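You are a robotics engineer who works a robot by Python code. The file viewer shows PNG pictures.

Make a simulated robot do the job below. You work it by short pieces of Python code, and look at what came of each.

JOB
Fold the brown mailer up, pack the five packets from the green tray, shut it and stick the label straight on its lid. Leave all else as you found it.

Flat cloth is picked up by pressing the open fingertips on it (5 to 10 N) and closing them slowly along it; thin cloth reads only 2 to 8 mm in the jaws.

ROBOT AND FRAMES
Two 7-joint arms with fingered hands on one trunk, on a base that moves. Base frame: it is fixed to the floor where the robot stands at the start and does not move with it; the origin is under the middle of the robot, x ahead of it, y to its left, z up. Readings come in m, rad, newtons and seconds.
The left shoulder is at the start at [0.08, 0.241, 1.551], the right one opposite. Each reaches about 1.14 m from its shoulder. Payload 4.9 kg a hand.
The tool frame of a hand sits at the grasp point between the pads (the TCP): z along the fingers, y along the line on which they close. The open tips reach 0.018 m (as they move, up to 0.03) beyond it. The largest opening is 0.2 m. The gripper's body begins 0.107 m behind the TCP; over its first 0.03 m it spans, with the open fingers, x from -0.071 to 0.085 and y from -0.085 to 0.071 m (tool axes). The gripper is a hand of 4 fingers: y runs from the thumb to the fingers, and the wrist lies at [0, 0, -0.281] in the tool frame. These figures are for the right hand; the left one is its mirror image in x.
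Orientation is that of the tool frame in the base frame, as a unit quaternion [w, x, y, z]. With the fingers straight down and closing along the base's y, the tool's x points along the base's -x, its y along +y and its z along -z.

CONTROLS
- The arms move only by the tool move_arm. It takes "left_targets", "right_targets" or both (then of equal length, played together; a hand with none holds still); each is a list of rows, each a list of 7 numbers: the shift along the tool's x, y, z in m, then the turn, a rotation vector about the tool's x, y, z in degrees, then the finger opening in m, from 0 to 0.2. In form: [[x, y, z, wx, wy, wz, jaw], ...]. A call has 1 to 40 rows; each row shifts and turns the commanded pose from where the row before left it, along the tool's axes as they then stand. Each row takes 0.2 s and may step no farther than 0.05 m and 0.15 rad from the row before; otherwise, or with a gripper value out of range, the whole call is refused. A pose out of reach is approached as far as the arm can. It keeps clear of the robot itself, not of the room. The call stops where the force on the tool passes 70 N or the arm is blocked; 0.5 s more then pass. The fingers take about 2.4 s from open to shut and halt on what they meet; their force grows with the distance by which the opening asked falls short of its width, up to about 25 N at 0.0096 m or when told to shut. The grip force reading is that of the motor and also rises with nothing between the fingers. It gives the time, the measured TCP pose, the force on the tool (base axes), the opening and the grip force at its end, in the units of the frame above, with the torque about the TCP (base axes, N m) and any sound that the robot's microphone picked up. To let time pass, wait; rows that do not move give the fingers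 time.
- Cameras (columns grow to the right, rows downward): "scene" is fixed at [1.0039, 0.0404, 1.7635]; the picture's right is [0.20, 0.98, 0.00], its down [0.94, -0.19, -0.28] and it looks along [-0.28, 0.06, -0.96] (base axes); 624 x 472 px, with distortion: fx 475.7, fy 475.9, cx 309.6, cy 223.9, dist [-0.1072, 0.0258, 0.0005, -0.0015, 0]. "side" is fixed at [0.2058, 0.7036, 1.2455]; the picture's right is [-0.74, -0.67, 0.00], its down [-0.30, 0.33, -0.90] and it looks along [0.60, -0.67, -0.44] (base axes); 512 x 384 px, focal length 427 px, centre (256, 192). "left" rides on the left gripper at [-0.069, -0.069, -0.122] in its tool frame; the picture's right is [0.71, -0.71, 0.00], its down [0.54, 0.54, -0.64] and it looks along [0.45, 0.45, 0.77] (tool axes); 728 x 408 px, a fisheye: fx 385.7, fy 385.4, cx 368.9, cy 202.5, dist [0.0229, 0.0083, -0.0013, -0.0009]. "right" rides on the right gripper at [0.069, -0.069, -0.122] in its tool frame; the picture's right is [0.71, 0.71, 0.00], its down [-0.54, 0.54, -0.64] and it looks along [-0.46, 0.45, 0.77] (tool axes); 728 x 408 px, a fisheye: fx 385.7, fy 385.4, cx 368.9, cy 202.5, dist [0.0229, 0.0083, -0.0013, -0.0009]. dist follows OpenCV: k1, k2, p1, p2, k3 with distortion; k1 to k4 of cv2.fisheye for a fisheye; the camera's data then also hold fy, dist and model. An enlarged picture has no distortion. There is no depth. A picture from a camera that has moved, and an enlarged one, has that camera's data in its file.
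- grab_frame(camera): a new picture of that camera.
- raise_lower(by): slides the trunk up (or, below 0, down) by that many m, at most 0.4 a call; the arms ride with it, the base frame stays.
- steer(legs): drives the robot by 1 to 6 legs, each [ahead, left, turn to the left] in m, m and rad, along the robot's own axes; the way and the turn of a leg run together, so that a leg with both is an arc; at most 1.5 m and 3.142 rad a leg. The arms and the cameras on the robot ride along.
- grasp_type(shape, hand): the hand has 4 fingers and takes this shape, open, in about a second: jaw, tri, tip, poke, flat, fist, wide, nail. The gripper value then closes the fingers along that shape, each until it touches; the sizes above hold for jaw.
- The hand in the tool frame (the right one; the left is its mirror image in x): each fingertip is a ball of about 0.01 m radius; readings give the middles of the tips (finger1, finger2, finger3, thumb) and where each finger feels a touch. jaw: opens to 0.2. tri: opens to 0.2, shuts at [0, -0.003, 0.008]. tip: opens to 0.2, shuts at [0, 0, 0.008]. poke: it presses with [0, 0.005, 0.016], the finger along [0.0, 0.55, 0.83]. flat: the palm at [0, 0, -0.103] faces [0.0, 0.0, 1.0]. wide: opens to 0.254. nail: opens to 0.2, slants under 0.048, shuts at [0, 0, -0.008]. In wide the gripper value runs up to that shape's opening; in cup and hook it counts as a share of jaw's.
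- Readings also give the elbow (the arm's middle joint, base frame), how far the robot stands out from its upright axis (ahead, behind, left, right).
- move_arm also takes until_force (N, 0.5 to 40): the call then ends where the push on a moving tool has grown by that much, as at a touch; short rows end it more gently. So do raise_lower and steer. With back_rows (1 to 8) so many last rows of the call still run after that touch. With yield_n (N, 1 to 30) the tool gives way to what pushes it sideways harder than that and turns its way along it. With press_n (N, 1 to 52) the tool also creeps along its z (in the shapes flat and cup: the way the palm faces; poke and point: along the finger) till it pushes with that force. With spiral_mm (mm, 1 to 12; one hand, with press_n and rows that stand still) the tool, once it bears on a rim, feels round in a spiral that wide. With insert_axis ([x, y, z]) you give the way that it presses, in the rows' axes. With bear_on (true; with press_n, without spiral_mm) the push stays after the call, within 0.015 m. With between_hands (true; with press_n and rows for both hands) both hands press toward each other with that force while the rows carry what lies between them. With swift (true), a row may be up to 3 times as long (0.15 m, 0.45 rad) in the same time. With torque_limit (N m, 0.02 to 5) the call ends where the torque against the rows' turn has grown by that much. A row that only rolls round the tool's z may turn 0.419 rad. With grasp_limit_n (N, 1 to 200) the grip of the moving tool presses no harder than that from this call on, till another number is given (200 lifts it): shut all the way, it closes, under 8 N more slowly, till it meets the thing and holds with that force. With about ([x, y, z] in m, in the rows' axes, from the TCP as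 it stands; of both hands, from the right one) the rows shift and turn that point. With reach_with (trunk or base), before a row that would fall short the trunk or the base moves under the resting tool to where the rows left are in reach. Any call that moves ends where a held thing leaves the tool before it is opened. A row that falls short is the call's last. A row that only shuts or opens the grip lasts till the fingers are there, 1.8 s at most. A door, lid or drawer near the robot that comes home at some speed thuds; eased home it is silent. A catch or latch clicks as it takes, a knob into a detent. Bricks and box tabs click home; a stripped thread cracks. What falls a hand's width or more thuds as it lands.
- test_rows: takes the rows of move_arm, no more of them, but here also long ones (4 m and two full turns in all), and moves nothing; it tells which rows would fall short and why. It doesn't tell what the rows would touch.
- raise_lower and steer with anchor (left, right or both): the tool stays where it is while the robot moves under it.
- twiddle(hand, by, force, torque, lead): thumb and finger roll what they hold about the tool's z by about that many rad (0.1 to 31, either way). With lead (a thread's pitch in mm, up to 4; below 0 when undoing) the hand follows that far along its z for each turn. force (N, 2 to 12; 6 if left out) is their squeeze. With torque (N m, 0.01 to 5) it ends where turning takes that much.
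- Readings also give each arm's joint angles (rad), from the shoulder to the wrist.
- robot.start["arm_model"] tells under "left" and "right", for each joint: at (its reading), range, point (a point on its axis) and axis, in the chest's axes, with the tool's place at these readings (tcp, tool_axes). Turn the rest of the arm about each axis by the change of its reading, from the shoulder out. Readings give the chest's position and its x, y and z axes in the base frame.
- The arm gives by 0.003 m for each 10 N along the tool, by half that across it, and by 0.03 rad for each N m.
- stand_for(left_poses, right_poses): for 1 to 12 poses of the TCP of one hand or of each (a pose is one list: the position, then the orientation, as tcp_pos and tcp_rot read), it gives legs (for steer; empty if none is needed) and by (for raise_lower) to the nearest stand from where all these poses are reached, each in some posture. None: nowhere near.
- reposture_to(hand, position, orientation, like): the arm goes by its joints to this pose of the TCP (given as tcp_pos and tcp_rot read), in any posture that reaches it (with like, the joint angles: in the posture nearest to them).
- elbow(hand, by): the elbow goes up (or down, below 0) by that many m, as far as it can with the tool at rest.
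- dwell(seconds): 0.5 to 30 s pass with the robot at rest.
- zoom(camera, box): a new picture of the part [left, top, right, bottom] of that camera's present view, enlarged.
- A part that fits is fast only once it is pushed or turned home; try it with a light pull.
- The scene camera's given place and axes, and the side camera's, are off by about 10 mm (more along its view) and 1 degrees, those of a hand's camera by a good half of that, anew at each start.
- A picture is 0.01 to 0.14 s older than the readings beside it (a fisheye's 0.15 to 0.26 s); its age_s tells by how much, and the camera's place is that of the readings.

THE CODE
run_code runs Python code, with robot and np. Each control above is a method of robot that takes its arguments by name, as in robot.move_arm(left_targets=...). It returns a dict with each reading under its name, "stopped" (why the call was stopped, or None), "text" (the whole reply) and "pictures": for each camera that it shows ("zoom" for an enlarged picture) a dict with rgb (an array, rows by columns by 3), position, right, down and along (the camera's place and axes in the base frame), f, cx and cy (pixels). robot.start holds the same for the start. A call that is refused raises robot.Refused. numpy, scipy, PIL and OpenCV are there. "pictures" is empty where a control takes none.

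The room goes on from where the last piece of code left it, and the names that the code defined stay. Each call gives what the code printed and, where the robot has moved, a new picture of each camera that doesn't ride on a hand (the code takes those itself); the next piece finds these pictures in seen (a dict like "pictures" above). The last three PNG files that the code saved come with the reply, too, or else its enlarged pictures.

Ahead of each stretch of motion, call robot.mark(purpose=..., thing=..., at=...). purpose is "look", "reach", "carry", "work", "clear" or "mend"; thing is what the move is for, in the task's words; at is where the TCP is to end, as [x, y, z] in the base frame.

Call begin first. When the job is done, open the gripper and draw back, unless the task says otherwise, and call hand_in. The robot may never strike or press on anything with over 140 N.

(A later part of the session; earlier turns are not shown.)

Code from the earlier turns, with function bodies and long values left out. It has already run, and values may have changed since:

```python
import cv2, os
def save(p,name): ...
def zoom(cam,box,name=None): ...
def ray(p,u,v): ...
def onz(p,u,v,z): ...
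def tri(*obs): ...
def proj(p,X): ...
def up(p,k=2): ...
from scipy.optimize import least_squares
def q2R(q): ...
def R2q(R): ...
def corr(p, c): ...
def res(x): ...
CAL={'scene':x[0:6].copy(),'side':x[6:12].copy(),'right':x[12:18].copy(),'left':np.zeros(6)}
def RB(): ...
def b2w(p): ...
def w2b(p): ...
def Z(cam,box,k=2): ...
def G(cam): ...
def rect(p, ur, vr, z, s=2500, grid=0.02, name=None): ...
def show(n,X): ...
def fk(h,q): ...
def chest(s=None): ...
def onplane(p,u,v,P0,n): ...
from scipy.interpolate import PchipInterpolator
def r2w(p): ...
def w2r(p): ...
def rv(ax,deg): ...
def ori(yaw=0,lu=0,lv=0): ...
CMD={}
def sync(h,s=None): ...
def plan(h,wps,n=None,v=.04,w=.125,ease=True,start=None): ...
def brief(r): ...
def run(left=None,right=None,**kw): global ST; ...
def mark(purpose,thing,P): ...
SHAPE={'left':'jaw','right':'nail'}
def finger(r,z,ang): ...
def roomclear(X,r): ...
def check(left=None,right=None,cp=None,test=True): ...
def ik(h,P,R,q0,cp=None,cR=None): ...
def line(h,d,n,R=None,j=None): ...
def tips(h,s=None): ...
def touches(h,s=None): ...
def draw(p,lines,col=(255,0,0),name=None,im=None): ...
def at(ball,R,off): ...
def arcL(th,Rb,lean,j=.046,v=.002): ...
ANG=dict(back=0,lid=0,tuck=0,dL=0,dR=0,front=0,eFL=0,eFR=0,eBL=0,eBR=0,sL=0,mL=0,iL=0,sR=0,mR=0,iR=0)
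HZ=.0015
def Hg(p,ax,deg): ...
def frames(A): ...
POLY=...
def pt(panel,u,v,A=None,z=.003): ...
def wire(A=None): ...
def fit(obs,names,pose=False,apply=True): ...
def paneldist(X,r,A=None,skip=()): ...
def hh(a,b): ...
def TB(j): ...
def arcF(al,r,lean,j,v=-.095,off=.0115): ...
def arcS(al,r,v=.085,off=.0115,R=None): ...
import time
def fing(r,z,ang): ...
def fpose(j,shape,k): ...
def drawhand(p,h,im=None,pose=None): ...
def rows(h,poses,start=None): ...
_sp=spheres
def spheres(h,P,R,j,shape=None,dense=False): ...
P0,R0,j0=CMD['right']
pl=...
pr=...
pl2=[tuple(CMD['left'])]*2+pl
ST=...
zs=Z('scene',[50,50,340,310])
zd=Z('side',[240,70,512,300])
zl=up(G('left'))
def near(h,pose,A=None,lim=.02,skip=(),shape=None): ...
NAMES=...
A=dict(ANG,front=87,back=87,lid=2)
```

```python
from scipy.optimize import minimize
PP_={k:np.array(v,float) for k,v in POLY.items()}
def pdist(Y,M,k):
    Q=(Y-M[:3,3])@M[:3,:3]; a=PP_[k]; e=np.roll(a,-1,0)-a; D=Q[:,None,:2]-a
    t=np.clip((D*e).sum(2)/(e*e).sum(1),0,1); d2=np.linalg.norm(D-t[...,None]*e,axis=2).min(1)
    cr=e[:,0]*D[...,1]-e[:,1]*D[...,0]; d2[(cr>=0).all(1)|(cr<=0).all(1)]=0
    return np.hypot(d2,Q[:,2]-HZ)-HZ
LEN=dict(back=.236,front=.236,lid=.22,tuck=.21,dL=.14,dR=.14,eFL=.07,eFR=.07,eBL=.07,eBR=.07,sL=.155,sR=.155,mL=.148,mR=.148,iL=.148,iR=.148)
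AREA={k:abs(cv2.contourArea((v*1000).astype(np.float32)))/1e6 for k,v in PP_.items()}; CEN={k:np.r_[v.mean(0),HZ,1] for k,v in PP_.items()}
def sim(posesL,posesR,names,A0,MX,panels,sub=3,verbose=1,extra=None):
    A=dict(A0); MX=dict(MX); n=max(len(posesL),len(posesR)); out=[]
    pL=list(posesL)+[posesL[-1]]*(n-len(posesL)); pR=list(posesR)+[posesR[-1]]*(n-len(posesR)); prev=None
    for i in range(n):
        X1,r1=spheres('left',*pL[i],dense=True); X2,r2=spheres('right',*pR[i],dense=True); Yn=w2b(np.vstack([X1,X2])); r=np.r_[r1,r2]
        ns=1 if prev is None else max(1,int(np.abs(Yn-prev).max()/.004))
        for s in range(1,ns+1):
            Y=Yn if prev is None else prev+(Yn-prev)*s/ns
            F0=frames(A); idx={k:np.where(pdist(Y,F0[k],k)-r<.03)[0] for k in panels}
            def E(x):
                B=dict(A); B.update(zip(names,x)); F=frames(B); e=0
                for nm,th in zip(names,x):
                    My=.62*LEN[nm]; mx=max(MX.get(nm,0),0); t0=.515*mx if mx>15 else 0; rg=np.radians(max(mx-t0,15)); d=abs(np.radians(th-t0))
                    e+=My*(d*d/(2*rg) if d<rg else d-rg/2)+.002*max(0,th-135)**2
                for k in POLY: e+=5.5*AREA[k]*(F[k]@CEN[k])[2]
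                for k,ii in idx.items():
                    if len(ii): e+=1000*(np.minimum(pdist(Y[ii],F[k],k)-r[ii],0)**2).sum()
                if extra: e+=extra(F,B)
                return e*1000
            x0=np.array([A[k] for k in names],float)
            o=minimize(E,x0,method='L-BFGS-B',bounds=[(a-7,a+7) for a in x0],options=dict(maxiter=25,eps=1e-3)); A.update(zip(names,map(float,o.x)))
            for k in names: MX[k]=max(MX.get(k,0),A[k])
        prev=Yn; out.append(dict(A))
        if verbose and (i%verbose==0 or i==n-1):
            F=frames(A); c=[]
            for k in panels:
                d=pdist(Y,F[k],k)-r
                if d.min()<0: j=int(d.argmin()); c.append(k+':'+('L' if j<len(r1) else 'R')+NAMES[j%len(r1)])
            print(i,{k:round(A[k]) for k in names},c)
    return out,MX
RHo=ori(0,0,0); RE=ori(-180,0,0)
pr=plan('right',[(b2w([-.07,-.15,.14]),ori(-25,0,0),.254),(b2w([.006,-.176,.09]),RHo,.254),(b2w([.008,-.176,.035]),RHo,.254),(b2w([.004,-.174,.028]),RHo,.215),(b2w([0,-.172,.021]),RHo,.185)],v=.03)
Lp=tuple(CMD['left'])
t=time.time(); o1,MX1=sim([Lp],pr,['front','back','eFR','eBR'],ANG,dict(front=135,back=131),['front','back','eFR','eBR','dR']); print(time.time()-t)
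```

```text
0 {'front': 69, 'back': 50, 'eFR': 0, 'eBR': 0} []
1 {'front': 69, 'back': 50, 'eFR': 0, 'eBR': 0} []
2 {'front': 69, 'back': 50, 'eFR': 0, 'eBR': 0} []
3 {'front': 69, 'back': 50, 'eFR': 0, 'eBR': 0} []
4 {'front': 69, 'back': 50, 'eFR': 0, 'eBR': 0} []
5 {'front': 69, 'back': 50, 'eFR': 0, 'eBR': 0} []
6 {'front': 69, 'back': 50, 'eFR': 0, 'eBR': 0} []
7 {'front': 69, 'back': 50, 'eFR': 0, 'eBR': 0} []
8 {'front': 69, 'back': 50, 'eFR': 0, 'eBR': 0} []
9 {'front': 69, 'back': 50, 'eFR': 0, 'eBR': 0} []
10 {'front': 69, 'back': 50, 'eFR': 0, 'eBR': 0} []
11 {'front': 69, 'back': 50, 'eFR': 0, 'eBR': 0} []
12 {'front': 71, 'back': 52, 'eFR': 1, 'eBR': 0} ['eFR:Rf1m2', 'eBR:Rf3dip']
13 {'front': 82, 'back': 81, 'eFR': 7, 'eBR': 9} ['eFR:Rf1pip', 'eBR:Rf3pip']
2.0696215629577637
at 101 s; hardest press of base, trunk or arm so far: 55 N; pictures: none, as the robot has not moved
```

```python
for vv in(-.172,-.166):
    tail=[(b2w([0,vv,.021]),RHo,j) for j in np.arange(.2,.149,-.007)]
    print(vv); o2,MX2=sim([Lp],[(b2w([0.004,vv,.028]),RHo,.23)]+tail,['front','back','eFR','eBR'],ANG,dict(front=135,back=131),['front','back','eFR','eBR','dR'])
RHOLD=(b2w([0,-.17,.021]),RHo,.178)
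o2,MX2=sim([Lp],[(b2w([0.004,-.17,.028]),RHo,.23),RHOLD],['front','back','eFR','eBR'],ANG,dict(front=135,back=131),['front','back','eFR','eBR','dR'])
def earpath(z=.045,u0=-.002,s=1,R=None):
    R=RE if R is None else R
    K=[(.180,.2),(.178,.16),(.172,.115),(.16,.075),(.145,.055),(.125,.048),(.105,.05),(.092,.056),(.082,.064)]
    return [(b2w([u0,s*v,z]),R,j) for v,j in K]
for z in(.04,.055):
    print('z',z); o3,MX3=sim([(b2w([0,.185,z]),RE,.254)]+earpath(z),[RHOLD],['front','back','eFR','eBR','eFL','eBL'],o2[-1],MX2,['front','back','eFR','eBR','dR','eFL','eBL','dL','lid'])
```

```text
-0.172
0 {'front': 76, 'back': 57, 'eFR': 7, 'eBR': 7} ['eFR:Rf1m1', 'eBR:Rf3mid']
1 {'front': 85, 'back': 78, 'eFR': 9, 'eBR': 19} ['eFR:Rf1pip', 'eBR:Rf3pip']
2 {'front': 85, 'back': 77, 'eFR': 8, 'eBR': 19} ['eFR:Rf1pip', 'eBR:Rf3pip']
3 {'front': 83, 'back': 75, 'eFR': 7, 'eBR': 18} ['eFR:Rf1pip', 'eBR:Rf3pip']
4 {'front': 82, 'back': 74, 'eFR': 7, 'eBR': 18} ['eFR:Rf1pip', 'eBR:Rf3pip']
5 {'front': 81, 'back': 74, 'eFR': 6, 'eBR': 17} ['eFR:Rf1pip', 'eBR:Rf3pip']
6 {'front': 81, 'back': 74, 'eFR': 6, 'eBR': 17} ['eFR:Rf1pip', 'eBR:Rf3pip']
7 {'front': 82, 'back': 74, 'eFR': 6, 'eBR': 17} ['eFR:Rf1pip', 'eBR:Rf3pip']
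8 {'front': 80, 'back': 74, 'eFR': 10, 'eBR': 18} ['eFR:Rf1dip', 'eBR:Rf3pip']
-0.166
0 {'front': 62, 'back': 57, 'eFR': -3, 'eBR': 7} ['eFR:Rf1m2', 'eBR:Rf3mid']
1 {'front': 49, 'back': 53, 'eFR': 7, 'eBR': 13} ['eFR:Rf1m2', 'eBR:Rf3m2']
2 {'front': 49, 'back': 51, 'eFR': 10, 'eBR': 17} ['eFR:Rf1m2', 'eBR:Rf3m2']
3 {'front': 46, 'back': 45, 'eFR': 14, 'eBR': 23} ['eFR:Rf1m2', 'eBR:Rf3m2']
4 {'front': 43, 'back': 41, 'eFR': 19, 'eBR': 28} ['eFR:Rf1dip', 'eBR:Rf3m2']
5 {'front': 39, 'back': 36, 'eFR': 23, 'eBR': 33} ['eFR:Rf1dip', 'eBR:Rf3m2']
6 {'front': 36, 'back': 31, 'eFR': 27, 'eBR': 37} ['eFR:Rf1dip', 'eBR:Rf3m2']
7 {'front': 32, 'back': 26, 'eFR': 30, 'eBR': 40} ['eFR:Rf1dip', 'eBR:Rf3m2']
8 {'front': 29, 'back': 19, 'eFR': 33, 'eBR': 43} ['eFR:Rf1dip', 'eBR:Rf3m2']
0 {'front': 76, 'back': 57, 'eFR': 7, 'eBR': 7} ['eFR:Rf1m1', 'eBR:Rf3mid']
1 {'front': 82, 'back': 81, 'eFR': 7, 'eBR': 9} ['eFR:Rf1pip', 'eBR:Rf3pip']
z 0.04
0 {'front': 82, 'back': 81, 'eFR': 7, 'eBR': 9, 'eFL': 0, 'eBL': 0} ['eFR:Rf1pip', 'eBR:Rf3pip']
1 {'front': 82, 'back': 81, 'eFR': 7, 'eBR': 9, 'eFL': 0, 'eBL': 0} ['eFR:Rf1pip', 'eBR:Rf3pip']
2 {'front': 83, 'back': 83, 'eFR': 5, 'eBR': 5, 'eFL': 3, 'eBL': 7} ['eFR:Rf1pip', 'eBR:Rf3pip', 'eFL:Lf1dip', 'eBL:Lf3dip']
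3 {'front': 85, 'back': 84, 'eFR': 3, 'eBR': 4, 'eFL': 23, 'eBL': 27} ['eFR:Rf1pip', 'eBR:Rf3pip', 'eFL:Lf1tip', 'eBL:Lf3tip']
4 {'front': 84, 'back': 83, 'eFR': 4, 'eBR': 6, 'eFL': 49, 'eBL': 52} ['eFR:Rf1pip', 'eBR:Rf3pip', 'eFL:Lf1tip', 'eBL:Lf3tip']
5 {'front': 83, 'back': 82, 'eFR': 5, 'eBR': 8, 'eFL': 70, 'eBL': 72} ['eFR:Rf1pip', 'eBR:Rf3pip', 'eFL:Lf1tip', 'eBL:Lf3tip']
6 {'front': 80, 'back': 80, 'eFR': 10, 'eBR': 10, 'eFL': 100, 'eBL': 99} ['eFR:Rf1pip', 'eBR:Rf3pip', 'eFL:Lf1m1', 'eBL:Lf3m1']
7 {'front': 72, 'back': 70, 'eFR': 22, 'eBR': 25, 'eFL': 133, 'eBL': 129} ['eFR:Rf1pip', 'eBR:Rf3pip', 'eFL:Lf1pip', 'eBL:Lf3pip']
8 {'front': 59, 'back': 60, 'eFR': 39, 'eBR': 38, 'eFL': 135, 'eBL': 134} ['eFR:Rf1pip', 'eBR:Rf3pip', 'eFL:Lf1pip', 'eBL:Lf3pip']
9 {'front': 53, 'back': 54, 'eFR': 45, 'eBR': 44, 'eFL': 138, 'eBL': 137} ['eFR:Rf1pip', 'eBR:Rf3pip', 'eFL:Lf1tip', 'eBL:Lf3tip']
z 0.055
0 {'front': 82, 'back': 81, 'eFR': 7, 'eBR': 9, 'eFL': 0, 'eBL': 0} ['eFR:Rf1pip', 'eBR:Rf3pip']
1 {'front': 82, 'back': 81, 'eFR': 7, 'eBR': 9, 'eFL': 0, 'eBL': 0} ['eFR:Rf1pip', 'eBR:Rf3pip']
2 {'front': 83, 'back': 82, 'eFR': 5, 'eBR': 7, 'eFL': 3, 'eBL': 9} ['eFR:Rf1pip', 'eBR:Rf3pip', 'eFL:Lf1d1', 'eBL:Lf3dip', 'dL:Lf3p4']
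3 {'front': 86, 'back': 80, 'eFR': 2, 'eBR': 11, 'eFL': 23, 'eBL': 33} ['eFR:Rf1pip', 'eBR:Rf3pip', 'eFL:Lf1tip', 'eBL:Lf3dip', 'dL:Lf3pip']
4 {'front': 85, 'back': 81, 'eFR': 2, 'eBR': 8, 'eFL': 49, 'eBL': 54} ['eFR:Rf1pip', 'eBR:Rf3pip', 'eFL:Lf1tip', 'eBL:Lf3tip', 'dL:Lf3pip']
5 {'front': 84, 'back': 82, 'eFR': 4, 'eBR': 7, 'eFL': 71, 'eBL': 73} ['eFR:Rf1pip', 'eBR:Rf3pip', 'eFL:Lf1tip', 'eBL:Lf3tip']
6 {'front': 81, 'back': 80, 'eFR': 8, 'eBR': 10, 'eFL': 99, 'eBL': 98} ['eFR:Rf1pip', 'eBR:Rf3pip', 'eFL:Lf1dip', 'eBL:Lf3dip']
7 {'front': 77, 'back': 77, 'eFR': 14, 'eBR': 15, 'eFL': 125, 'eBL': 121} ['eFR:Rf1pip', 'eBR:Rf3pip', 'eFL:Lf1m2', 'eBL:Lf3m2']
8 {'front': 72, 'back': 69, 'eFR': 21, 'eBR': 26, 'eFL': 135, 'eBL': 130} ['eFR:Rf1pip', 'eBR:Rf3pip', 'eFL:Lf1mid', 'eBL:Lf3mid']
9 {'front': 60, 'back': 64, 'eFR': 38, 'eBR': 33, 'eFL': 136, 'eBL': 135} ['eFR:Rf1pip', 'eBR:Rf3pip', 'eFL:Lf1tip', 'eBL:Lf3tip']
at 101 s; hardest press of base, trunk or arm so far: 55 N; pictures: none, as the robot has not moved
```

```python
RIN=(b2w([0,-.062,.021]),ori(-45,0,0),.11)
print(near('right',RIN,ANG,.015),near('right',RIN,dict(ANG,front=88,back=88),.012))
def ep(K,s=1,R=None): return [(b2w([u,s*v,z]),RE if R is None else R,j) for u,v,z,j in K]
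K=[(.006,.18,.10,.254),(.008,.179,.034,.254),(.004,.179,.036,.225),(0,.179,.04,.2),(-.002,.177,.044,.16),(-.002,.171,.048,.118),(-.001,.16,.052,.08),(0,.146,.055,.06),(.002,.127,.058,.055),(.005,.108,.06,.06),(.008,.095,.06,.07),(.01,.085,.06,.08)]
o3,MX3=sim(ep(K),[RIN],['front','back','eFL','eBL'],ANG,dict(front=135,back=131),['front','back','eFL','eBL','dL','lid'])
print(min(hh(a,RIN) for a in ep(K)))
```

```text
{'base': (-0.001, 'f1tip'), 'sR': (0.005, 'f3tip')} {'base': (-0.001, 'f1tip'), 'back': (0.001, 'f2pip'), 'front': (0.001, 'f1pip'), 'lid': (0.001, 'f2pip'), 'dR': (0.002, 'f3pip'), 'eBR': (0.001, 'f3pip'), 'eFR': (0.001, 'thpip'), 'sR': (0.005, 'f3tip')}
0 {'front': 69, 'back': 50, 'eFL': 0, 'eBL': 0} []
1 {'front': 69, 'back': 50, 'eFL': 0, 'eBL': 0} []
2 {'front': 73, 'back': 63, 'eFL': 3, 'eBL': 5} ['eFL:Lf1m2', 'eBL:Lf3m2']
3 {'front': 74, 'back': 70, 'eFL': 3, 'eBL': 8} ['eFL:Lf1m2', 'eBL:Lf3m2']
4 {'front': 80, 'back': 79, 'eFL': 8, 'eBL': 12} ['eFL:Lf1dip', 'eBL:Lf3dip']
5 {'front': 84, 'back': 83, 'eFL': 23, 'eBL': 28} ['eFL:Lf1tip', 'eBL:Lf3dip', 'dL:Lf3pip']
6 {'front': 79, 'back': 64, 'eFL': 51, 'eBL': 60} ['eFL:Lf1tip', 'eBL:Lf3dip']
7 {'front': 76, 'back': 55, 'eFL': 72, 'eBL': 77} ['eFL:Lf1dip', 'eBL:Lf3dip']
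8 {'front': 68, 'back': 50, 'eFL': 94, 'eBL': 94} ['eFL:Lf1dip', 'eBL:Lf3dip']
9 {'front': 64, 'back': 47, 'eFL': 112, 'eBL': 112} ['eFL:Lf1dip', 'eBL:Lf3tip']
10 {'front': 64, 'back': 45, 'eFL': 123, 'eBL': 126} ['eFL:Lf1tip', 'eBL:Lf3tip']
11 {'front': 63, 'back': 38, 'eFL': 132, 'eBL': 135} ['eFL:Lf1tip', 'eBL:Lf3tip']
0.001
at 101 s; hardest press of base, trunk or arm so far: 55 N; pictures: none, as the robot has not moved
```

```python
RIN=(b2w([0,-.088,.016]),ori(-45,0,0),.11)
pr=plan('right',[(b2w([-.07,-.08,.15]),ori(-55,0,0),.16),(b2w([-.005,-.087,.11]),ori(-46,0,0),.112),(b2w([0,-.088,.04]),RIN[1],.11),RIN],n=14)
pl=plan('left',[(b2w([.006,.181,.10]),RE,.254),(b2w([.008,.179,.034]),RE,.254)],n=len(pr))
print([near('left',a,lim=.005) for a in pl]); print([near('right',a,lim=.006) for a in pr]); print(np.round([a[2] for a in pr],3)); check(pl,pr)
print(min(hh(a,RIN) for a in ep(K)))
```

```text
[{}, {}, {}, {}, {}, {}, {}, {}, {}, {}, {}, {}, {'eFL': (0.003, 'f1dip')}, {'eBL': (0.004, 'f3dip'), 'eFL': (0.002, 'f1m2')}]
[{}, {}, {}, {}, {}, {}, {}, {}, {}, {}, {}, {}, {}, {'base': (-0.006, 'f1tip'), 'sR': (-0.006, 'f3tip')}]
[0.243 0.23  0.215 0.196 0.175 0.154 0.137 0.12  0.112 0.111 0.11  0.11  0.11  0.11 ]
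rows 14 {('left', 'table'): (0.032, 13), ('right', 'table'): (-0.003, 13), 'hands': (0.055, 4)}
  q end {'left': array([-0.6 ,  0.18, -0.  ,  1.23,  0.  , -1.42, -0.7 ]), 'right': array([ 0.14,  0.14,  0.  ,  1.24, -0.  , -1.38, -1.2 ])}
  test: right hand would fall short: row 10, 11, 12, 13, 14 (row 10: joint 1 at its end (1 is at the shoulder); short by 0.02 m and 0.0 rad; another posture of the arm reaches the last pose; with reach_with the robot looks for a place from which the rows are in reach)
left fingertips at the last pose, as now bent (base frame): [[0.413, 0.02, 0.822], [0.583, -0.076, 0.822], [0.679, 0.094, 0.823], [0.509, 0.189, 0.826]]
right fingertips at the last pose, as now bent (base frame): [[0.492, -0.135, 0.803], [0.678, -0.081, 0.804], [0.731, -0.268, 0.801], [0.545, -0.321, 0.807]]
0.021
at 103 s; hardest press of base, trunk or arm so far: 55 N; pictures: scene, side
```

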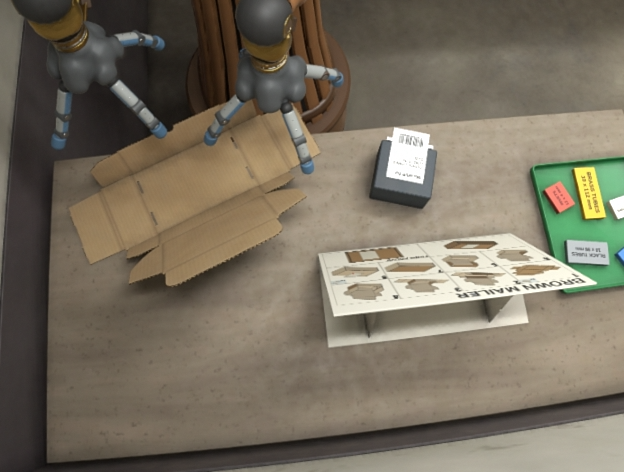

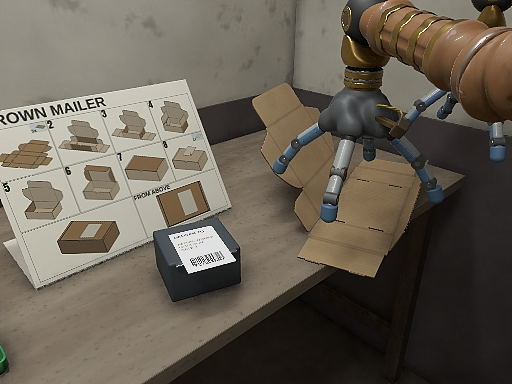

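```python
print(ST['right_joint angles'],ST['left_joint angles'],w2r(ST['right_elbow']),ST['trunk travel left (down, up)'])
r=robot.test_rows(right_targets=rows('right',pr)); print({k:v for k,v in r.items() if k not in('pictures',)})
```

```text
[-0.97, -0.473, 0.859, 2.012, 0.34, -1.698, -0.483] [-0.154, 0.101, -0.459, 1.588, 0.047, -1.677, -0.681] [-0.6011 -0.2422  0.4402] [-0.648, 0.192]
{'stopped': None, 'text': 'right hand would fall short: row 10, 11, 12, 13, 14 (row 10: joint 1 at its end (1 is at the shoulder); short by 0.02 m and 0.0 rad; another posture of the arm reaches the last pose; with reach_with the robot looks for a place from which the rows are in reach)\nright fingertips at the last pose, as now bent (base frame): [[0.492, -0.135, 0.803], [0.678, -0.081, 0.804], [0.731, -0.268, 0.801], [0.545, -0.321, 0.807]]', 'right hand would fall short': 'row 10, 11, 12, 13, 14 (row 10: joint 1 at its end (1 is at the shoulder); short by 0.02 m and 0.0 rad; another posture of the arm reaches the last pose; with reach_with the robot looks for a place from which the rows are in reach)', 'right fingertips at the last pose, as now bent (base frame)': [[0.492, -0.135, 0.803], [0.678, -0.081, 0.804], [0.731, -0.268, 0.801], [0.545, -0.321, 0.807]]}
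at 105 s; hardest press of base, trunk or arm so far: 55 N; pictures: scene, side
```

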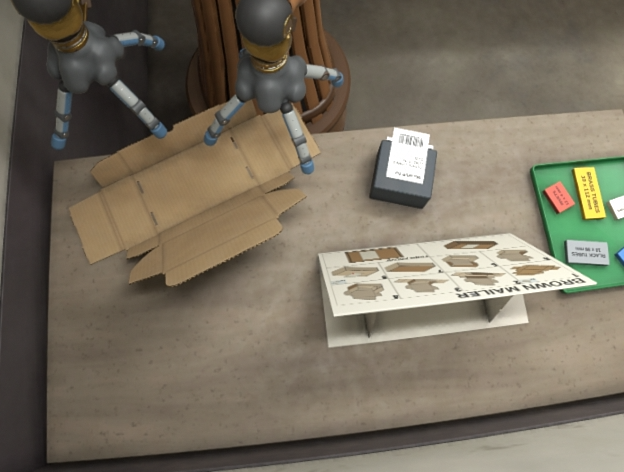

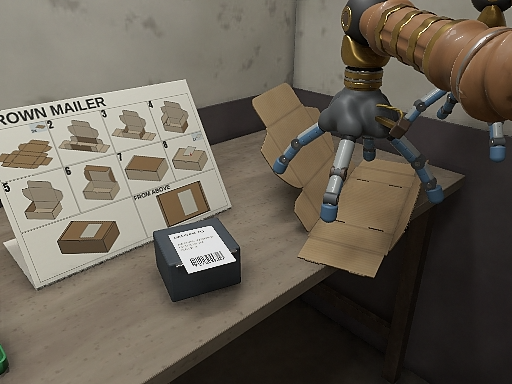

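```python
mark('reach','brown mailer',RIN[0])
ST=robot.elbow(hand='right',by=-.035); brief(ST); print(ST['right_joint angles'])
print(robot.test_rows(right_targets=rows('right',pr))['text'])
```

```text
t 107.8 stopped None
left box [0.004  0.2083 0.1302] err [ 0.     -0.0001  0.    ] 0.0deg F [-0.5 -0.3  0.8] w 0.2528 gf 0.0 elbow(room) [-0.51  0.39  0.41]
right box [-0.1656 -0.0671  0.1656] err [ 0.0001  0.0002 -0.0001] 0.0deg F [-0.2  0.5  0.2] w 0.2445 gf 0.0 elbow(room) [-0.62 -0.12  0.41]
  > hardest press of base, trunk or arm so far: 55 N
  > stops so far: 1
[-0.339, -0.283, 0.478, 2.012, 0.113, -1.77, -0.794]
every row is in reach
right fingertips at the last pose, as now bent (base frame): [[0.492, -0.135, 0.803], [0.678, -0.081, 0.804], [0.731, -0.268, 0.801], [0.545, -0.321, 0.807]]
at 108 s; hardest press of base, trunk or arm so far: 55 N; pictures: scene, side
```

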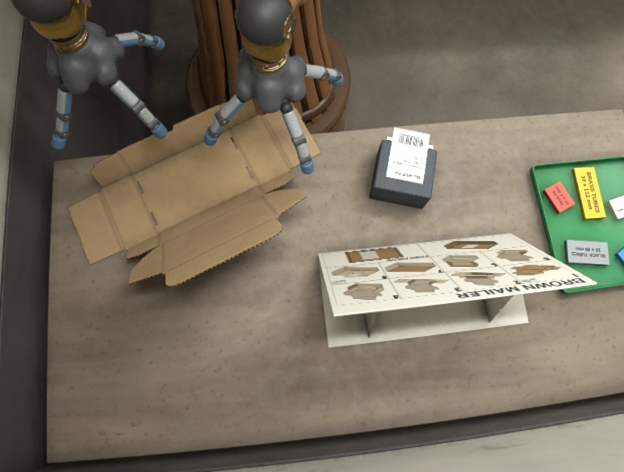

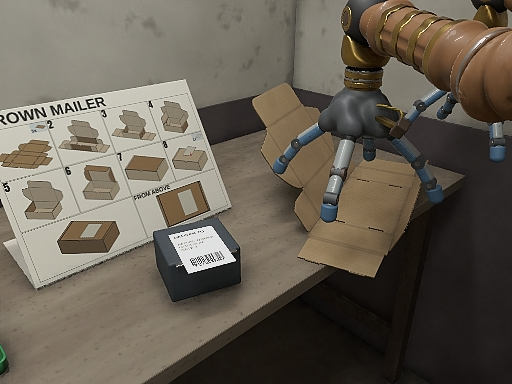

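```python
pr=plan('right',[(b2w([-.07,-.08,.15]),ori(-55,0,0),.16),(b2w([-.005,-.087,.11]),ori(-46,0,0),.11),(b2w([0,-.088,.04]),RIN[1],.11),RIN],n=16)
pl=plan('left',[(b2w([.005,.181,.10]),RE,.254),(b2w([.006,.179,.036]),RE,.254)],n=len(pr))
mark('reach','brown mailer',pl[-1][0])
run(pl,pr); print(touches('left'),touches('right'),tips('left'),tips('right'))
zs=Z('scene',[50,50,340,310]); draw(zs,wire(),name='b.png'); zd=Z('side',[240,70,512,300]); draw(zd,wire(),name='a.png'); zl=up(G('left')); draw(zl,wire(),name='c.png')
```

```text
t 111.8 stopped None
left box [0.0055 0.1789 0.0361] err [-0.0004 -0.0002  0.0001] 0.2deg F [ 0.5  0.5 -0.1] w 0.2528 gf 0.0 elbow(room) [-0.47  0.38  0.42]
right box [ 0.0014 -0.0865  0.0227] err [0.001  0.0018 0.0067] 0.4deg F [-2.7 -0.3 16.3] w 0.1099 gf 0.2 elbow(room) [-0.44 -0.05  0.41]
  > right_touch: [[0.063, -0.0002, 0.0189], [-0.0022, 0.0631, 0.0187], [-0.0624, 0.0006, 0.0187], [-0.0006, -0.0708, 0.0174]]
  > left joints allow a turn about the tool's z of: [2.443, -3.665]
  > right joints allow a turn about the tool's z of: [5.236, -1.745]
  > hardest press of base, trunk or arm so far: 55 N
  > stops so far: 1
None [[-0.0433, -0.0421, 0.0039], [0.0476, -0.0433, 0.0044], [0.0461, -0.13, 0.0039], [-0.0481, -0.137, 0.0049]] [[-0.1326  0.1787  0.0454]
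 [ 0.0053  0.041   0.0453]
 [ 0.1434  0.1784  0.0454]
 [ 0.0067  0.3162  0.0479]] [[-0.0448 -0.0425  0.0149]
 [ 0.047  -0.0415  0.0153]
 [ 0.0443 -0.1309  0.0149]
 [-0.0442 -0.1326  0.0148]]
at 112 s; hardest press of base, trunk or arm so far: 55 N; pictures: scene, side, b.png, a.png, c.png
```

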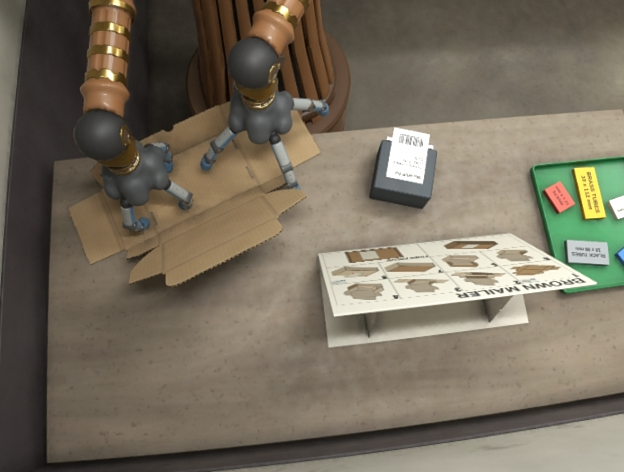

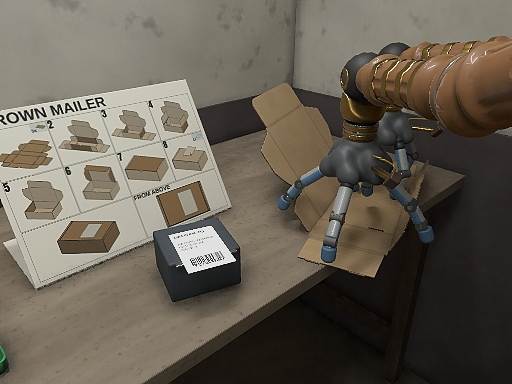

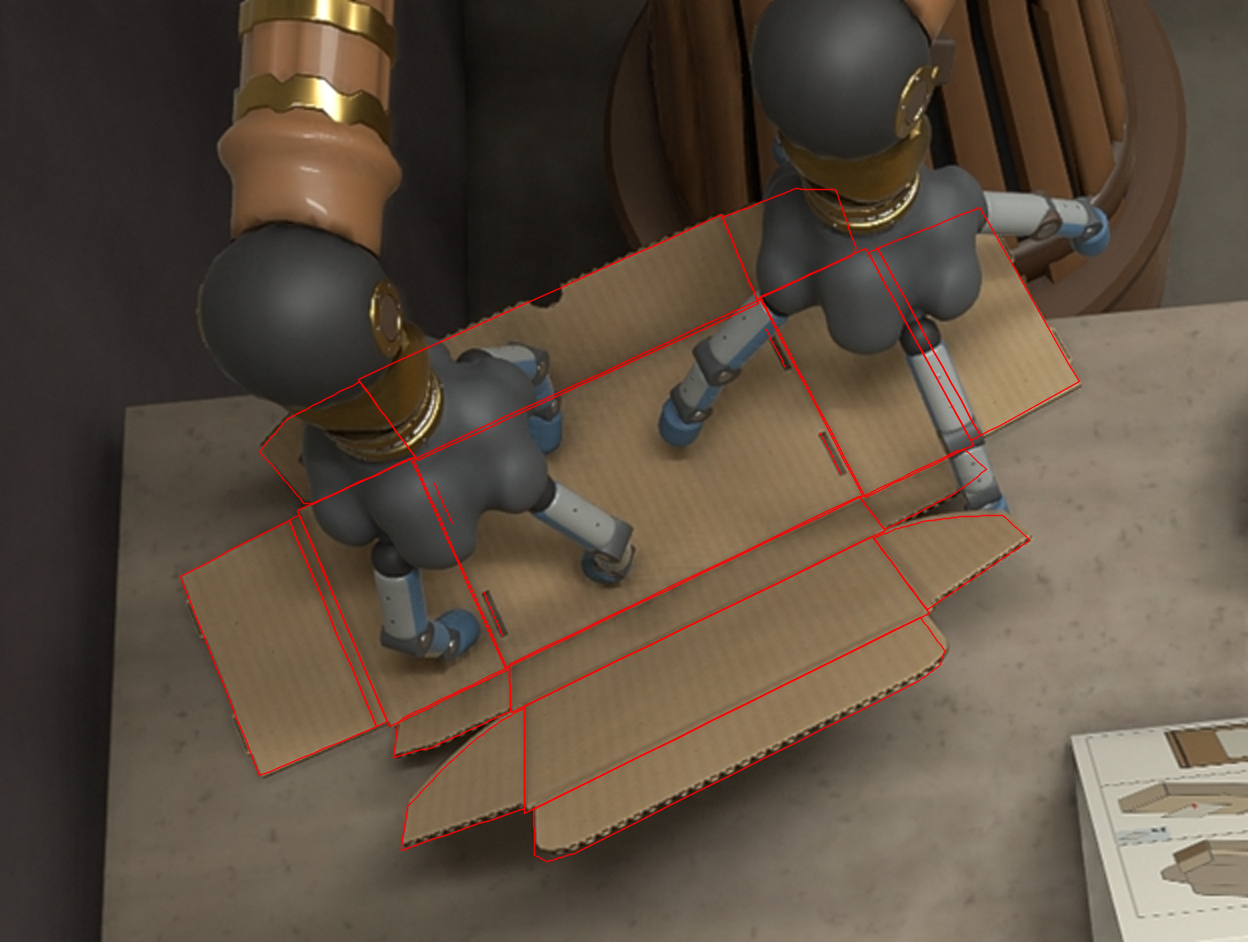

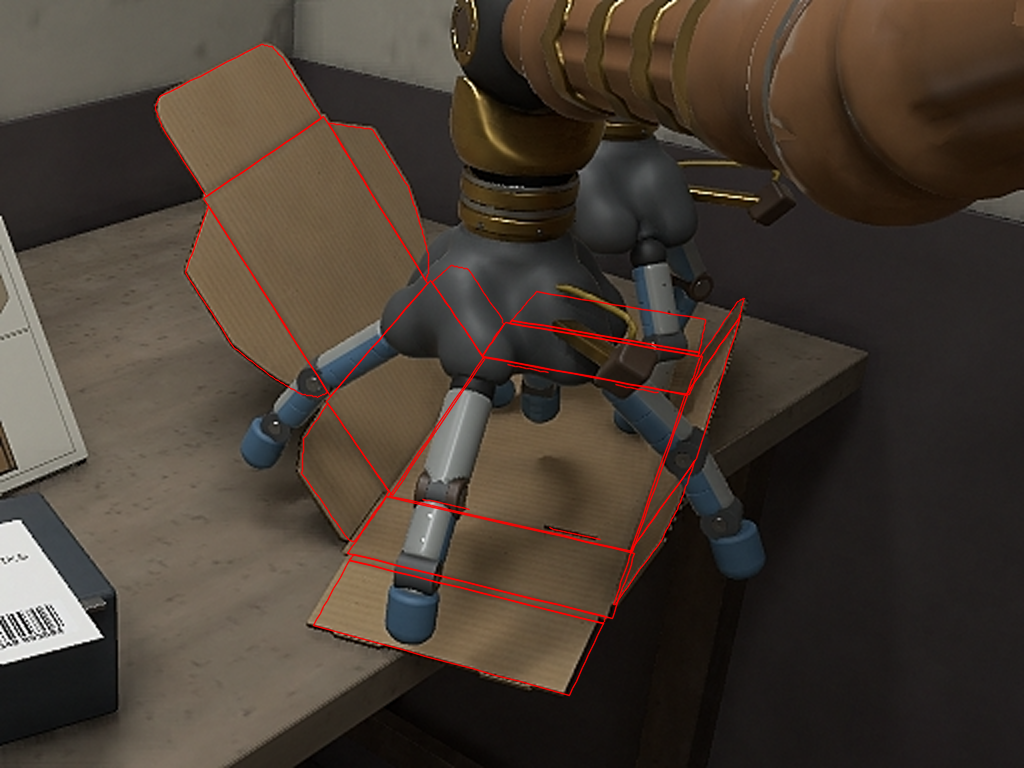

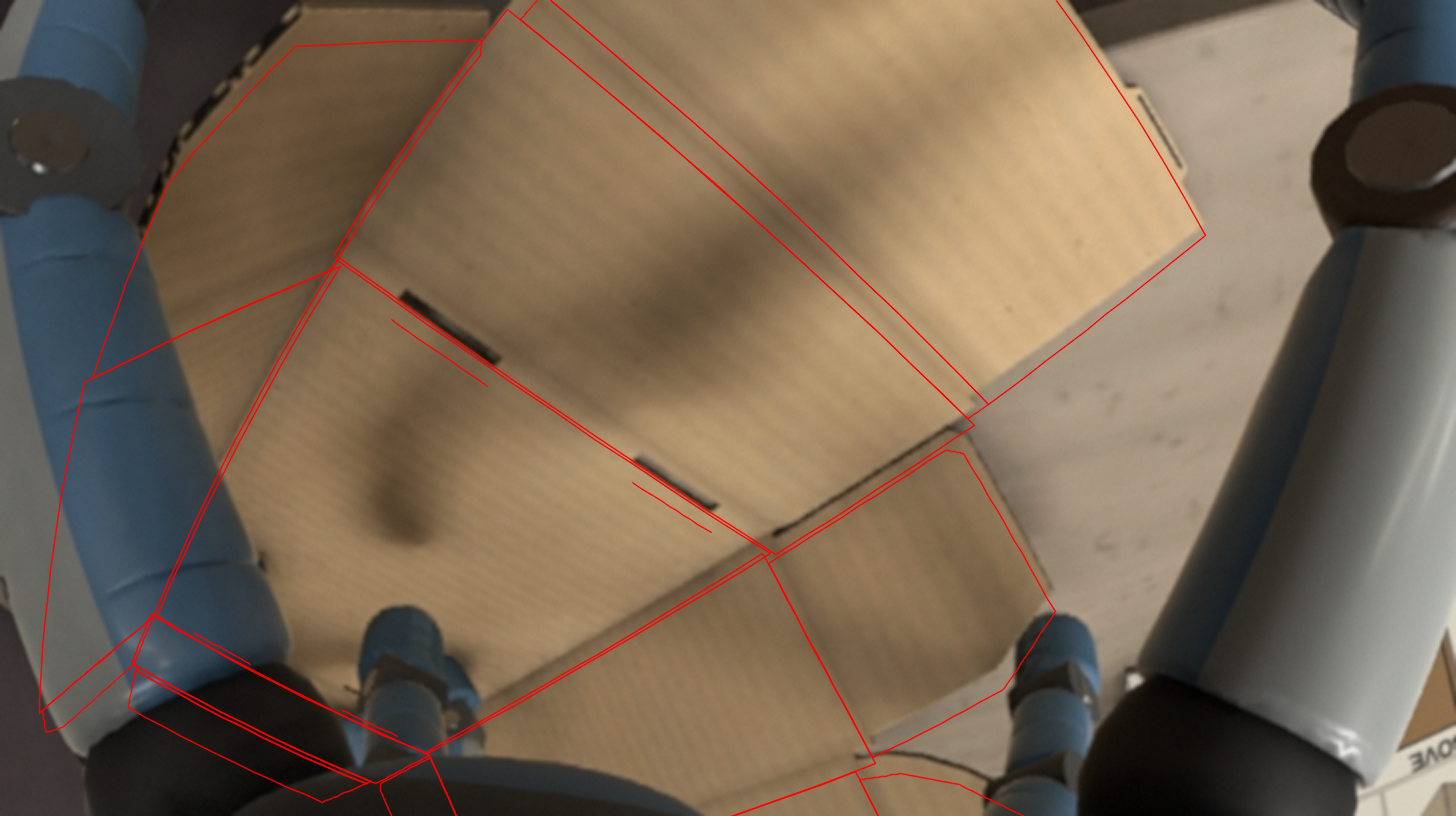

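```python
raw=corr(zl,np.zeros(6))
ob=[('base',-.0405,.1143,449,327),('base',.0405,.1143,677,483),('iL',.07,.276,1201,226),('eBL',.133,.19,1052,587),('base',.0785,.119,775,533),('lid',.152,.11,857,757),('eFL',-.133,.19,303,5),('sL',.0775,.1965,972,404)]
def f(c): return np.r_[np.concatenate([proj(corr(zl,c),b2w(pt(pn,u,v)))[0]-[a,b] for pn,u,v,a,b in ob])/4,c[:3]/.006,c[3:]/.01]
o=least_squares(f,np.zeros(6)); print(o.x,np.round(o.fun,1)); CAL['left']=o.x
def stroke(h,K,s=1,R=None,dj=.012,dp=.008):
    W=[(w2b(CMD[h][0]),CMD[h][2])]+[(np.array([u,s*v,z]),j) for u,v,z,j in K]; R=CMD[h][1] if R is None else R
    d=np.array([max(np.linalg.norm(b[0]-a[0])/dp,abs(b[1]-a[1])/dj) for a,b in zip(W,W[1:])]); t=np.r_[0,np.cumsum(d)]; n=int(np.ceil(t[-1]))
    f=PchipInterpolator(t,[np.r_[a[0],a[1]] for a in W])
    return [(b2w(x[:3]),R,float(x[3])) for x in f(np.linspace(0,t[-1],n+1)[1:])]
pl=stroke('left',K[2:8],R=RE); print(len(pl))
mark('work','brown mailer',b2w(K[-1][:3]))
run(pl); print(touches('left'),tips('left'))
ANG.update({k:o3[7][k] for k in('front','back','eFL','eBL')})
zs=Z('scene',[150,70,330,230]); draw(zs,wire(),name='b.png'); zd=Z('side',[240,70,512,300]); draw(zd,wire(),name='a.png'); zl=up(G('left')); draw(zl,wire(),name='c.png')
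```

```text
[ 0.0002  0.0053 -0.0011 -0.0055 -0.0024 -0.0103] [-1.4 -0.2 -1.   0.5  0.9 -2.6  0.4  0.9 -0.6  1.  -0.7 -0.7  1.4  1.   0.6  0.   0.   0.9 -0.2 -0.6 -0.2 -1. ]
17
t 117.3 stopped None
left box [-0.0009  0.1466  0.055 ] err [-0.001   0.0003 -0.    ] 0.2deg F [-0.6  1.7  0.2] w 0.0592 gf 0.1 elbow(room) [-0.45  0.37  0.42]
right box [ 0.0022 -0.0878  0.0217] err [0.0021 0.0008 0.0057] 0.3deg F [-2.9 -0.3 18.3] w 0.1104 gf 0.0 elbow(room) [-0.44 -0.05  0.41]
  > left_touch: [[-0.014, 0.0082, -0.0055], -, [0.0284, 0.0081, -0.0088], -]
  > right_touch: [[0.0658, -0.002, 0.0196], -, [-0.0659, -0.0008, 0.0196], -]
  > left joints allow a turn about the tool's z of: [3.142, -3.665]
  > hardest press of base, trunk or arm so far: 55 N
  > stops so far: 1
[[-0.0149, 0.1384, 0.0605], None, [0.0275, 0.1384, 0.0638], None] [[-0.0156  0.1477  0.0599]
 [-0.0007  0.1318  0.0601]
 [ 0.0158  0.1471  0.0586]
 [-0.001   0.1704  0.0553]]
at 117 s; hardest press of base, trunk or arm so far: 55 N; pictures: scene, side, b.png, a.png, c.png
```

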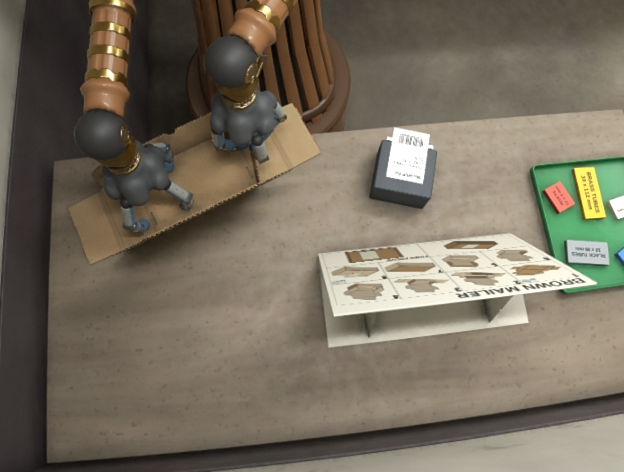

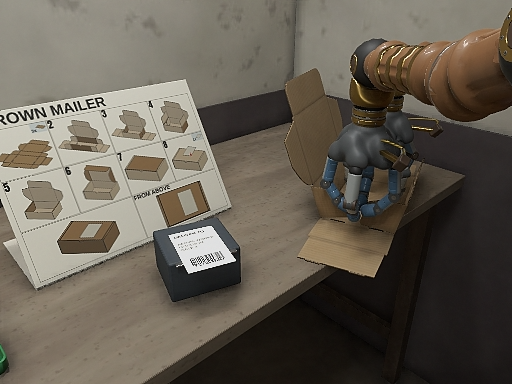

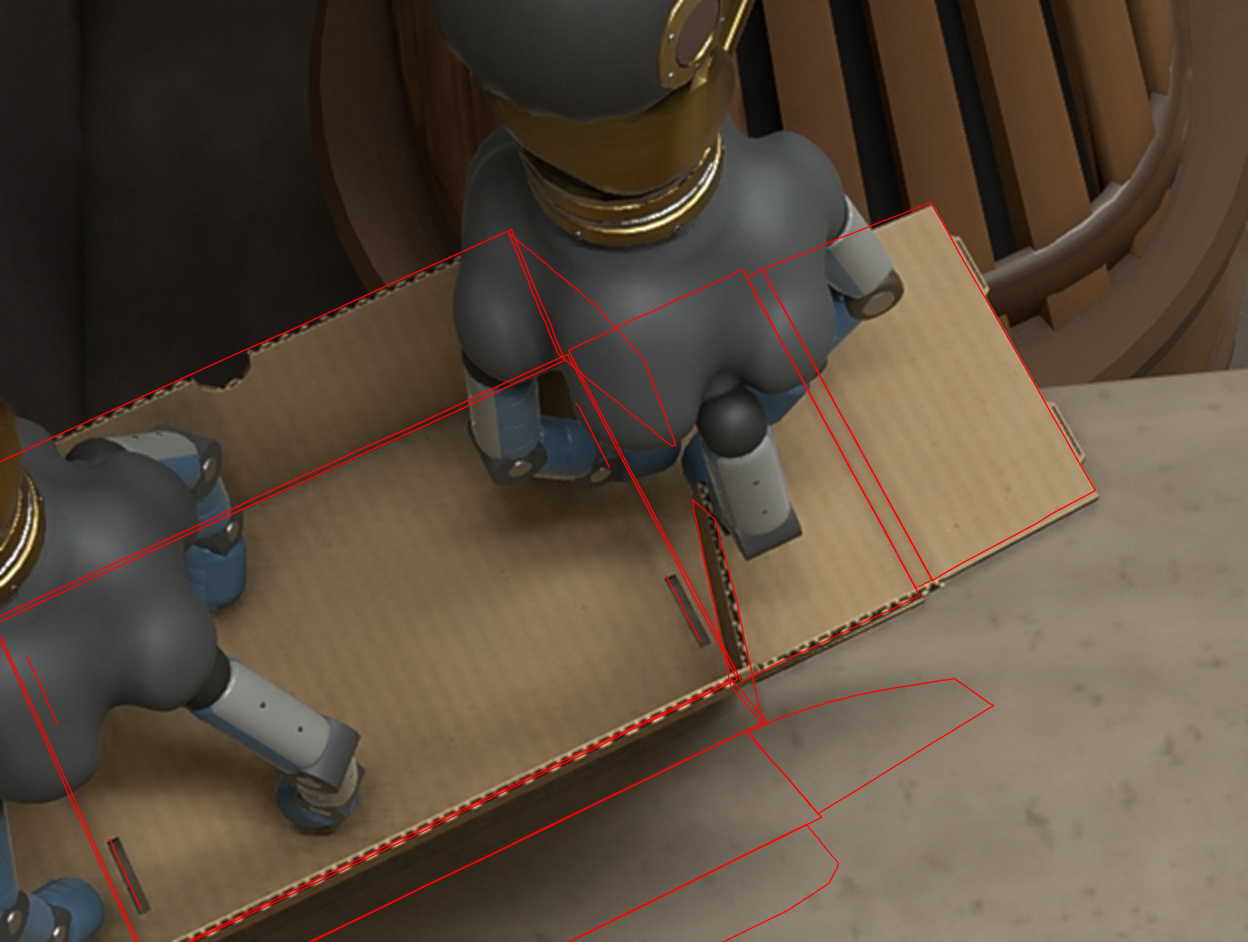

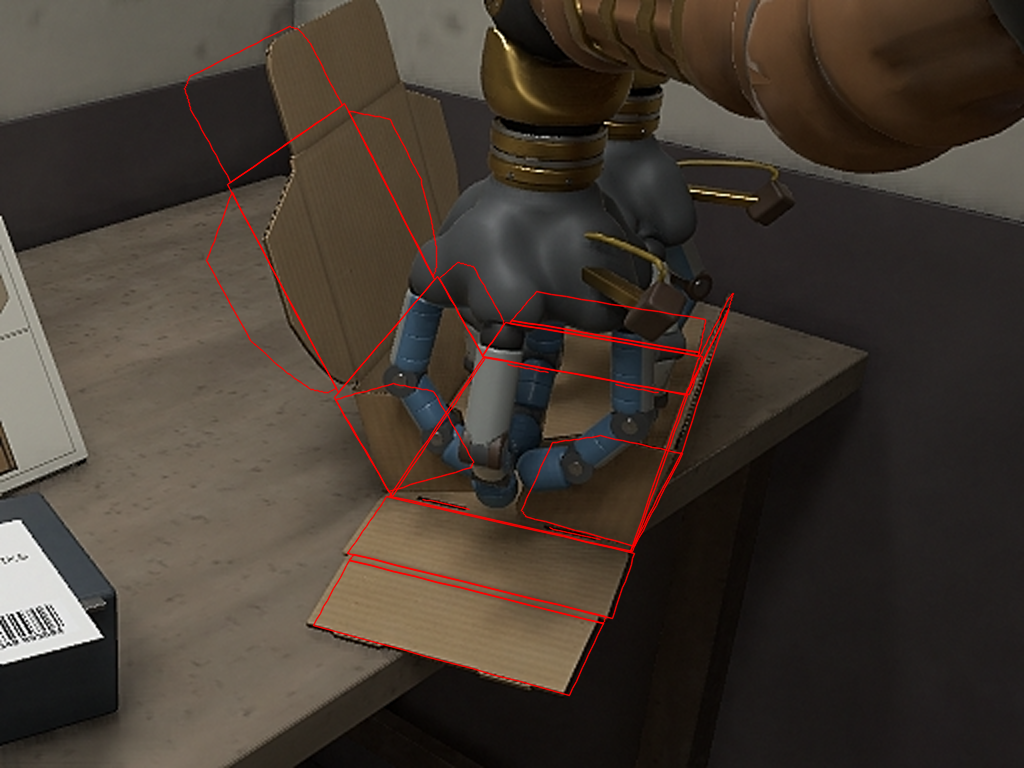

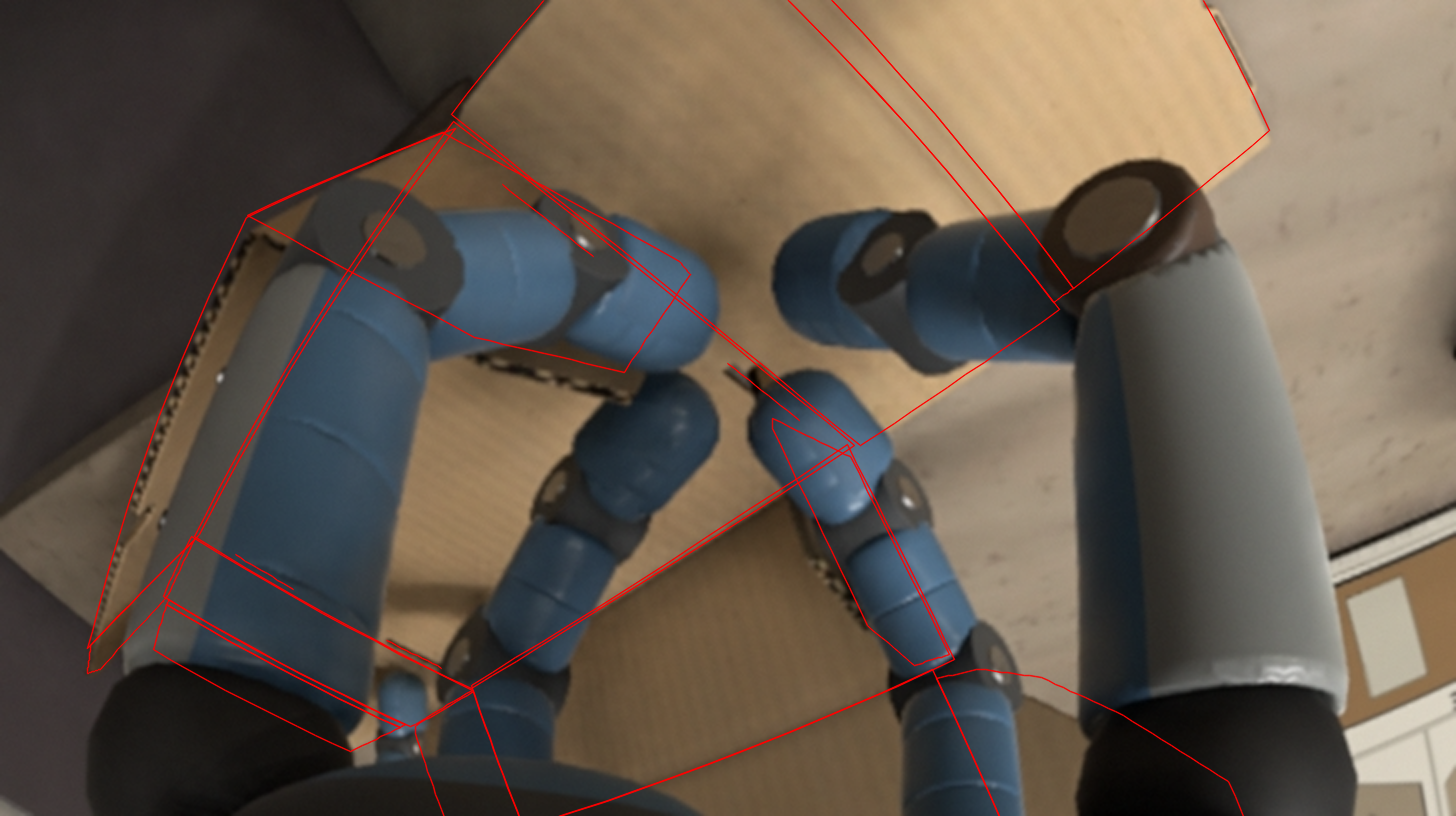

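```python
print(ST['left_fingertips'])
K2=[(0,.146,.055,.066),(.002,.13,.057,.069),(.004,.115,.059,.072),(.006,.102,.06,.076),(.008,.092,.06,.08),(.009,.086,.06,.083)]
o4,MX4=sim(ep(K2),[RIN],['front','back','eFL','eBL'],dict(ANG,front=75,back=60,eFL=68,eBL=68),dict(MX3,eFL=76,eBL=76),['front','back','eFL','eBL','dL','lid'])
P0,R0,_=CMD['left']
mark('work','brown mailer',b2w(K2[-1][:3]))
run([(P0,R0,.066)]*2); print(touches('left'),tips('left'))
```

```text
[[-0.0148, -0.0011, -0.0049], [0.0002, 0.0148, -0.0051], [0.0166, -0.0006, -0.0036], [-0.0002, -0.0238, -0.0003]]
0 {'front': 76, 'back': 62, 'eFL': 71, 'eBL': 75} ['eFL:Lf1dip', 'eBL:Lf3dip']
1 {'front': 69, 'back': 50, 'eFL': 91, 'eBL': 91} ['eFL:Lf1dip', 'eBL:Lf3dip']
2 {'front': 64, 'back': 47, 'eFL': 107, 'eBL': 107} ['eFL:Lf1tip', 'eBL:Lf3tip']
3 {'front': 64, 'back': 45, 'eFL': 119, 'eBL': 120} ['eFL:Lf1tip', 'eBL:Lf3tip']
4 {'front': 63, 'back': 43, 'eFL': 128, 'eBL': 130} ['eFL:Lf1tip', 'eBL:Lf3tip']
5 {'front': 62, 'back': 40, 'eFL': 132, 'eBL': 135} ['eFL:Lf1tip', 'eBL:Lf3tip']
t 118.5 stopped None
left box [-0.0014  0.1452  0.0543] err [-0.0012 -0.0012 -0.0007] 0.2deg F [ 0.3  0.7 -0.6] w 0.069 gf 0.1 elbow(room) [-0.46  0.37  0.42]
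right box [ 0.002  -0.0872  0.0218] err [0.0017 0.0013 0.0058] 0.6deg F [-1.6  0.3 18.6] w 0.1103 gf 0.1 elbow(room) [-0.44 -0.05  0.41]
  > left_mean force: [-0.45, 1.62, -0.34]
  > left_touch: [[-0.0462, 0.0077, 0.0094], -, [0.0698, 0.0093, -0.0285], -]
  > right_mean force: [-2.77, -0.79, 18.21]
  > right_touch: [[0.0662, -0.0017, 0.0203], -, [-0.0663, -0.0015, 0.0186], -]
  > left joints allow a turn about the tool's z of: [3.142, -3.665]
  > hardest press of base, trunk or arm so far: 55 N
  > stops so far: 1
[[-0.0477, 0.1377, 0.0449], None, [0.0683, 0.1357, 0.0828], None] [[-0.0518  0.1458  0.0442]
 [-0.0016  0.103   0.047 ]
 [ 0.0475  0.1444  0.046 ]
 [-0.0009  0.188   0.0464]]
at 119 s; hardest press of base, trunk or arm so far: 55 N; pictures: scene, side
```

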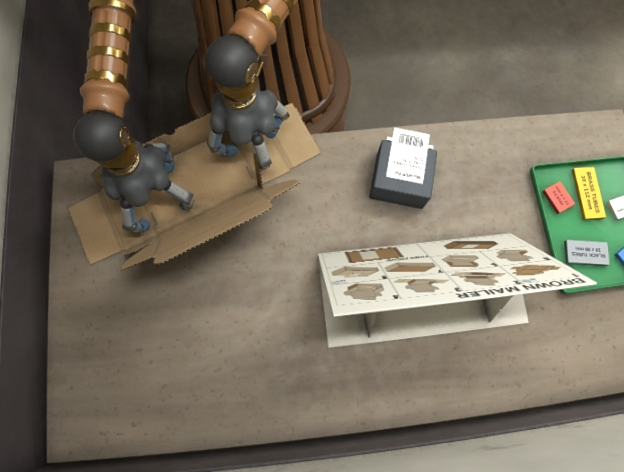

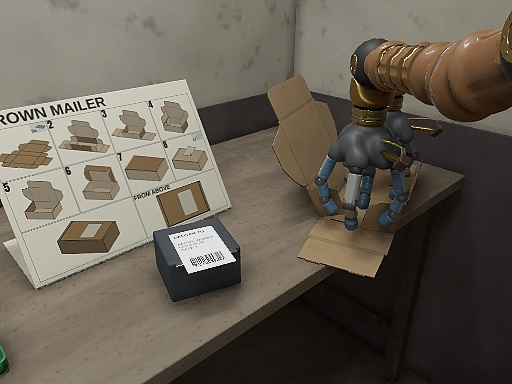

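```python
K2=[(.002,.13,.057,.072),(.004,.115,.059,.072),(.006,.102,.06,.072),(.008,.092,.06,.072),(.009,.084,.06,.072)]
pl=[(a,b,.072) for a,b,c in stroke('left',K2,R=RE)]
run(pl); print(touches('left'),tips('left'))
ANG.update(front=62,back=42,eFL=131,eBL=133)
zs=Z('scene',[150,70,330,230]); draw(zs,wire(),name='b.png'); zl=up(G('left')); draw(zl,wire(),name='c.png')
```

```text
t 121.0 stopped None
left box [0.007  0.0841 0.0601] err [-0.0019 -0.0004  0.0001] 0.2deg F [-0.2  0.1  1.3] w 0.0723 gf 0.1 elbow(room) [-0.4   0.33  0.45]
right box [ 0.0023 -0.0875  0.0214] err [0.0021 0.0011 0.0054] 0.3deg F [-1.2  0.3 18. ] w 0.1105 gf 0.0 elbow(room) [-0.44 -0.05  0.41]
  > left_touch: [[-0.073, 0.007, -0.0081], -, [0.071, 0.0067, -0.006], -]
  > right_touch: [[0.0663, -0.0016, 0.0187], -, [-0.0658, -0.0027, 0.0188], -]
  > left joints allow a turn about the tool's z of: [2.793, -3.665]
  > hardest press of base, trunk or arm so far: 55 N
  > stops so far: 1
[[-0.066, 0.0774, 0.0682], None, [0.078, 0.0772, 0.0661], None] [[-0.0385  0.0829  0.052 ]
 [ 0.0072  0.0378  0.0526]
 [ 0.0539  0.0836  0.0524]
 [ 0.0068  0.1302  0.052 ]]
at 121 s; hardest press of base, trunk or arm so far: 55 N; pictures: scene, side, b.png, c.png
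```

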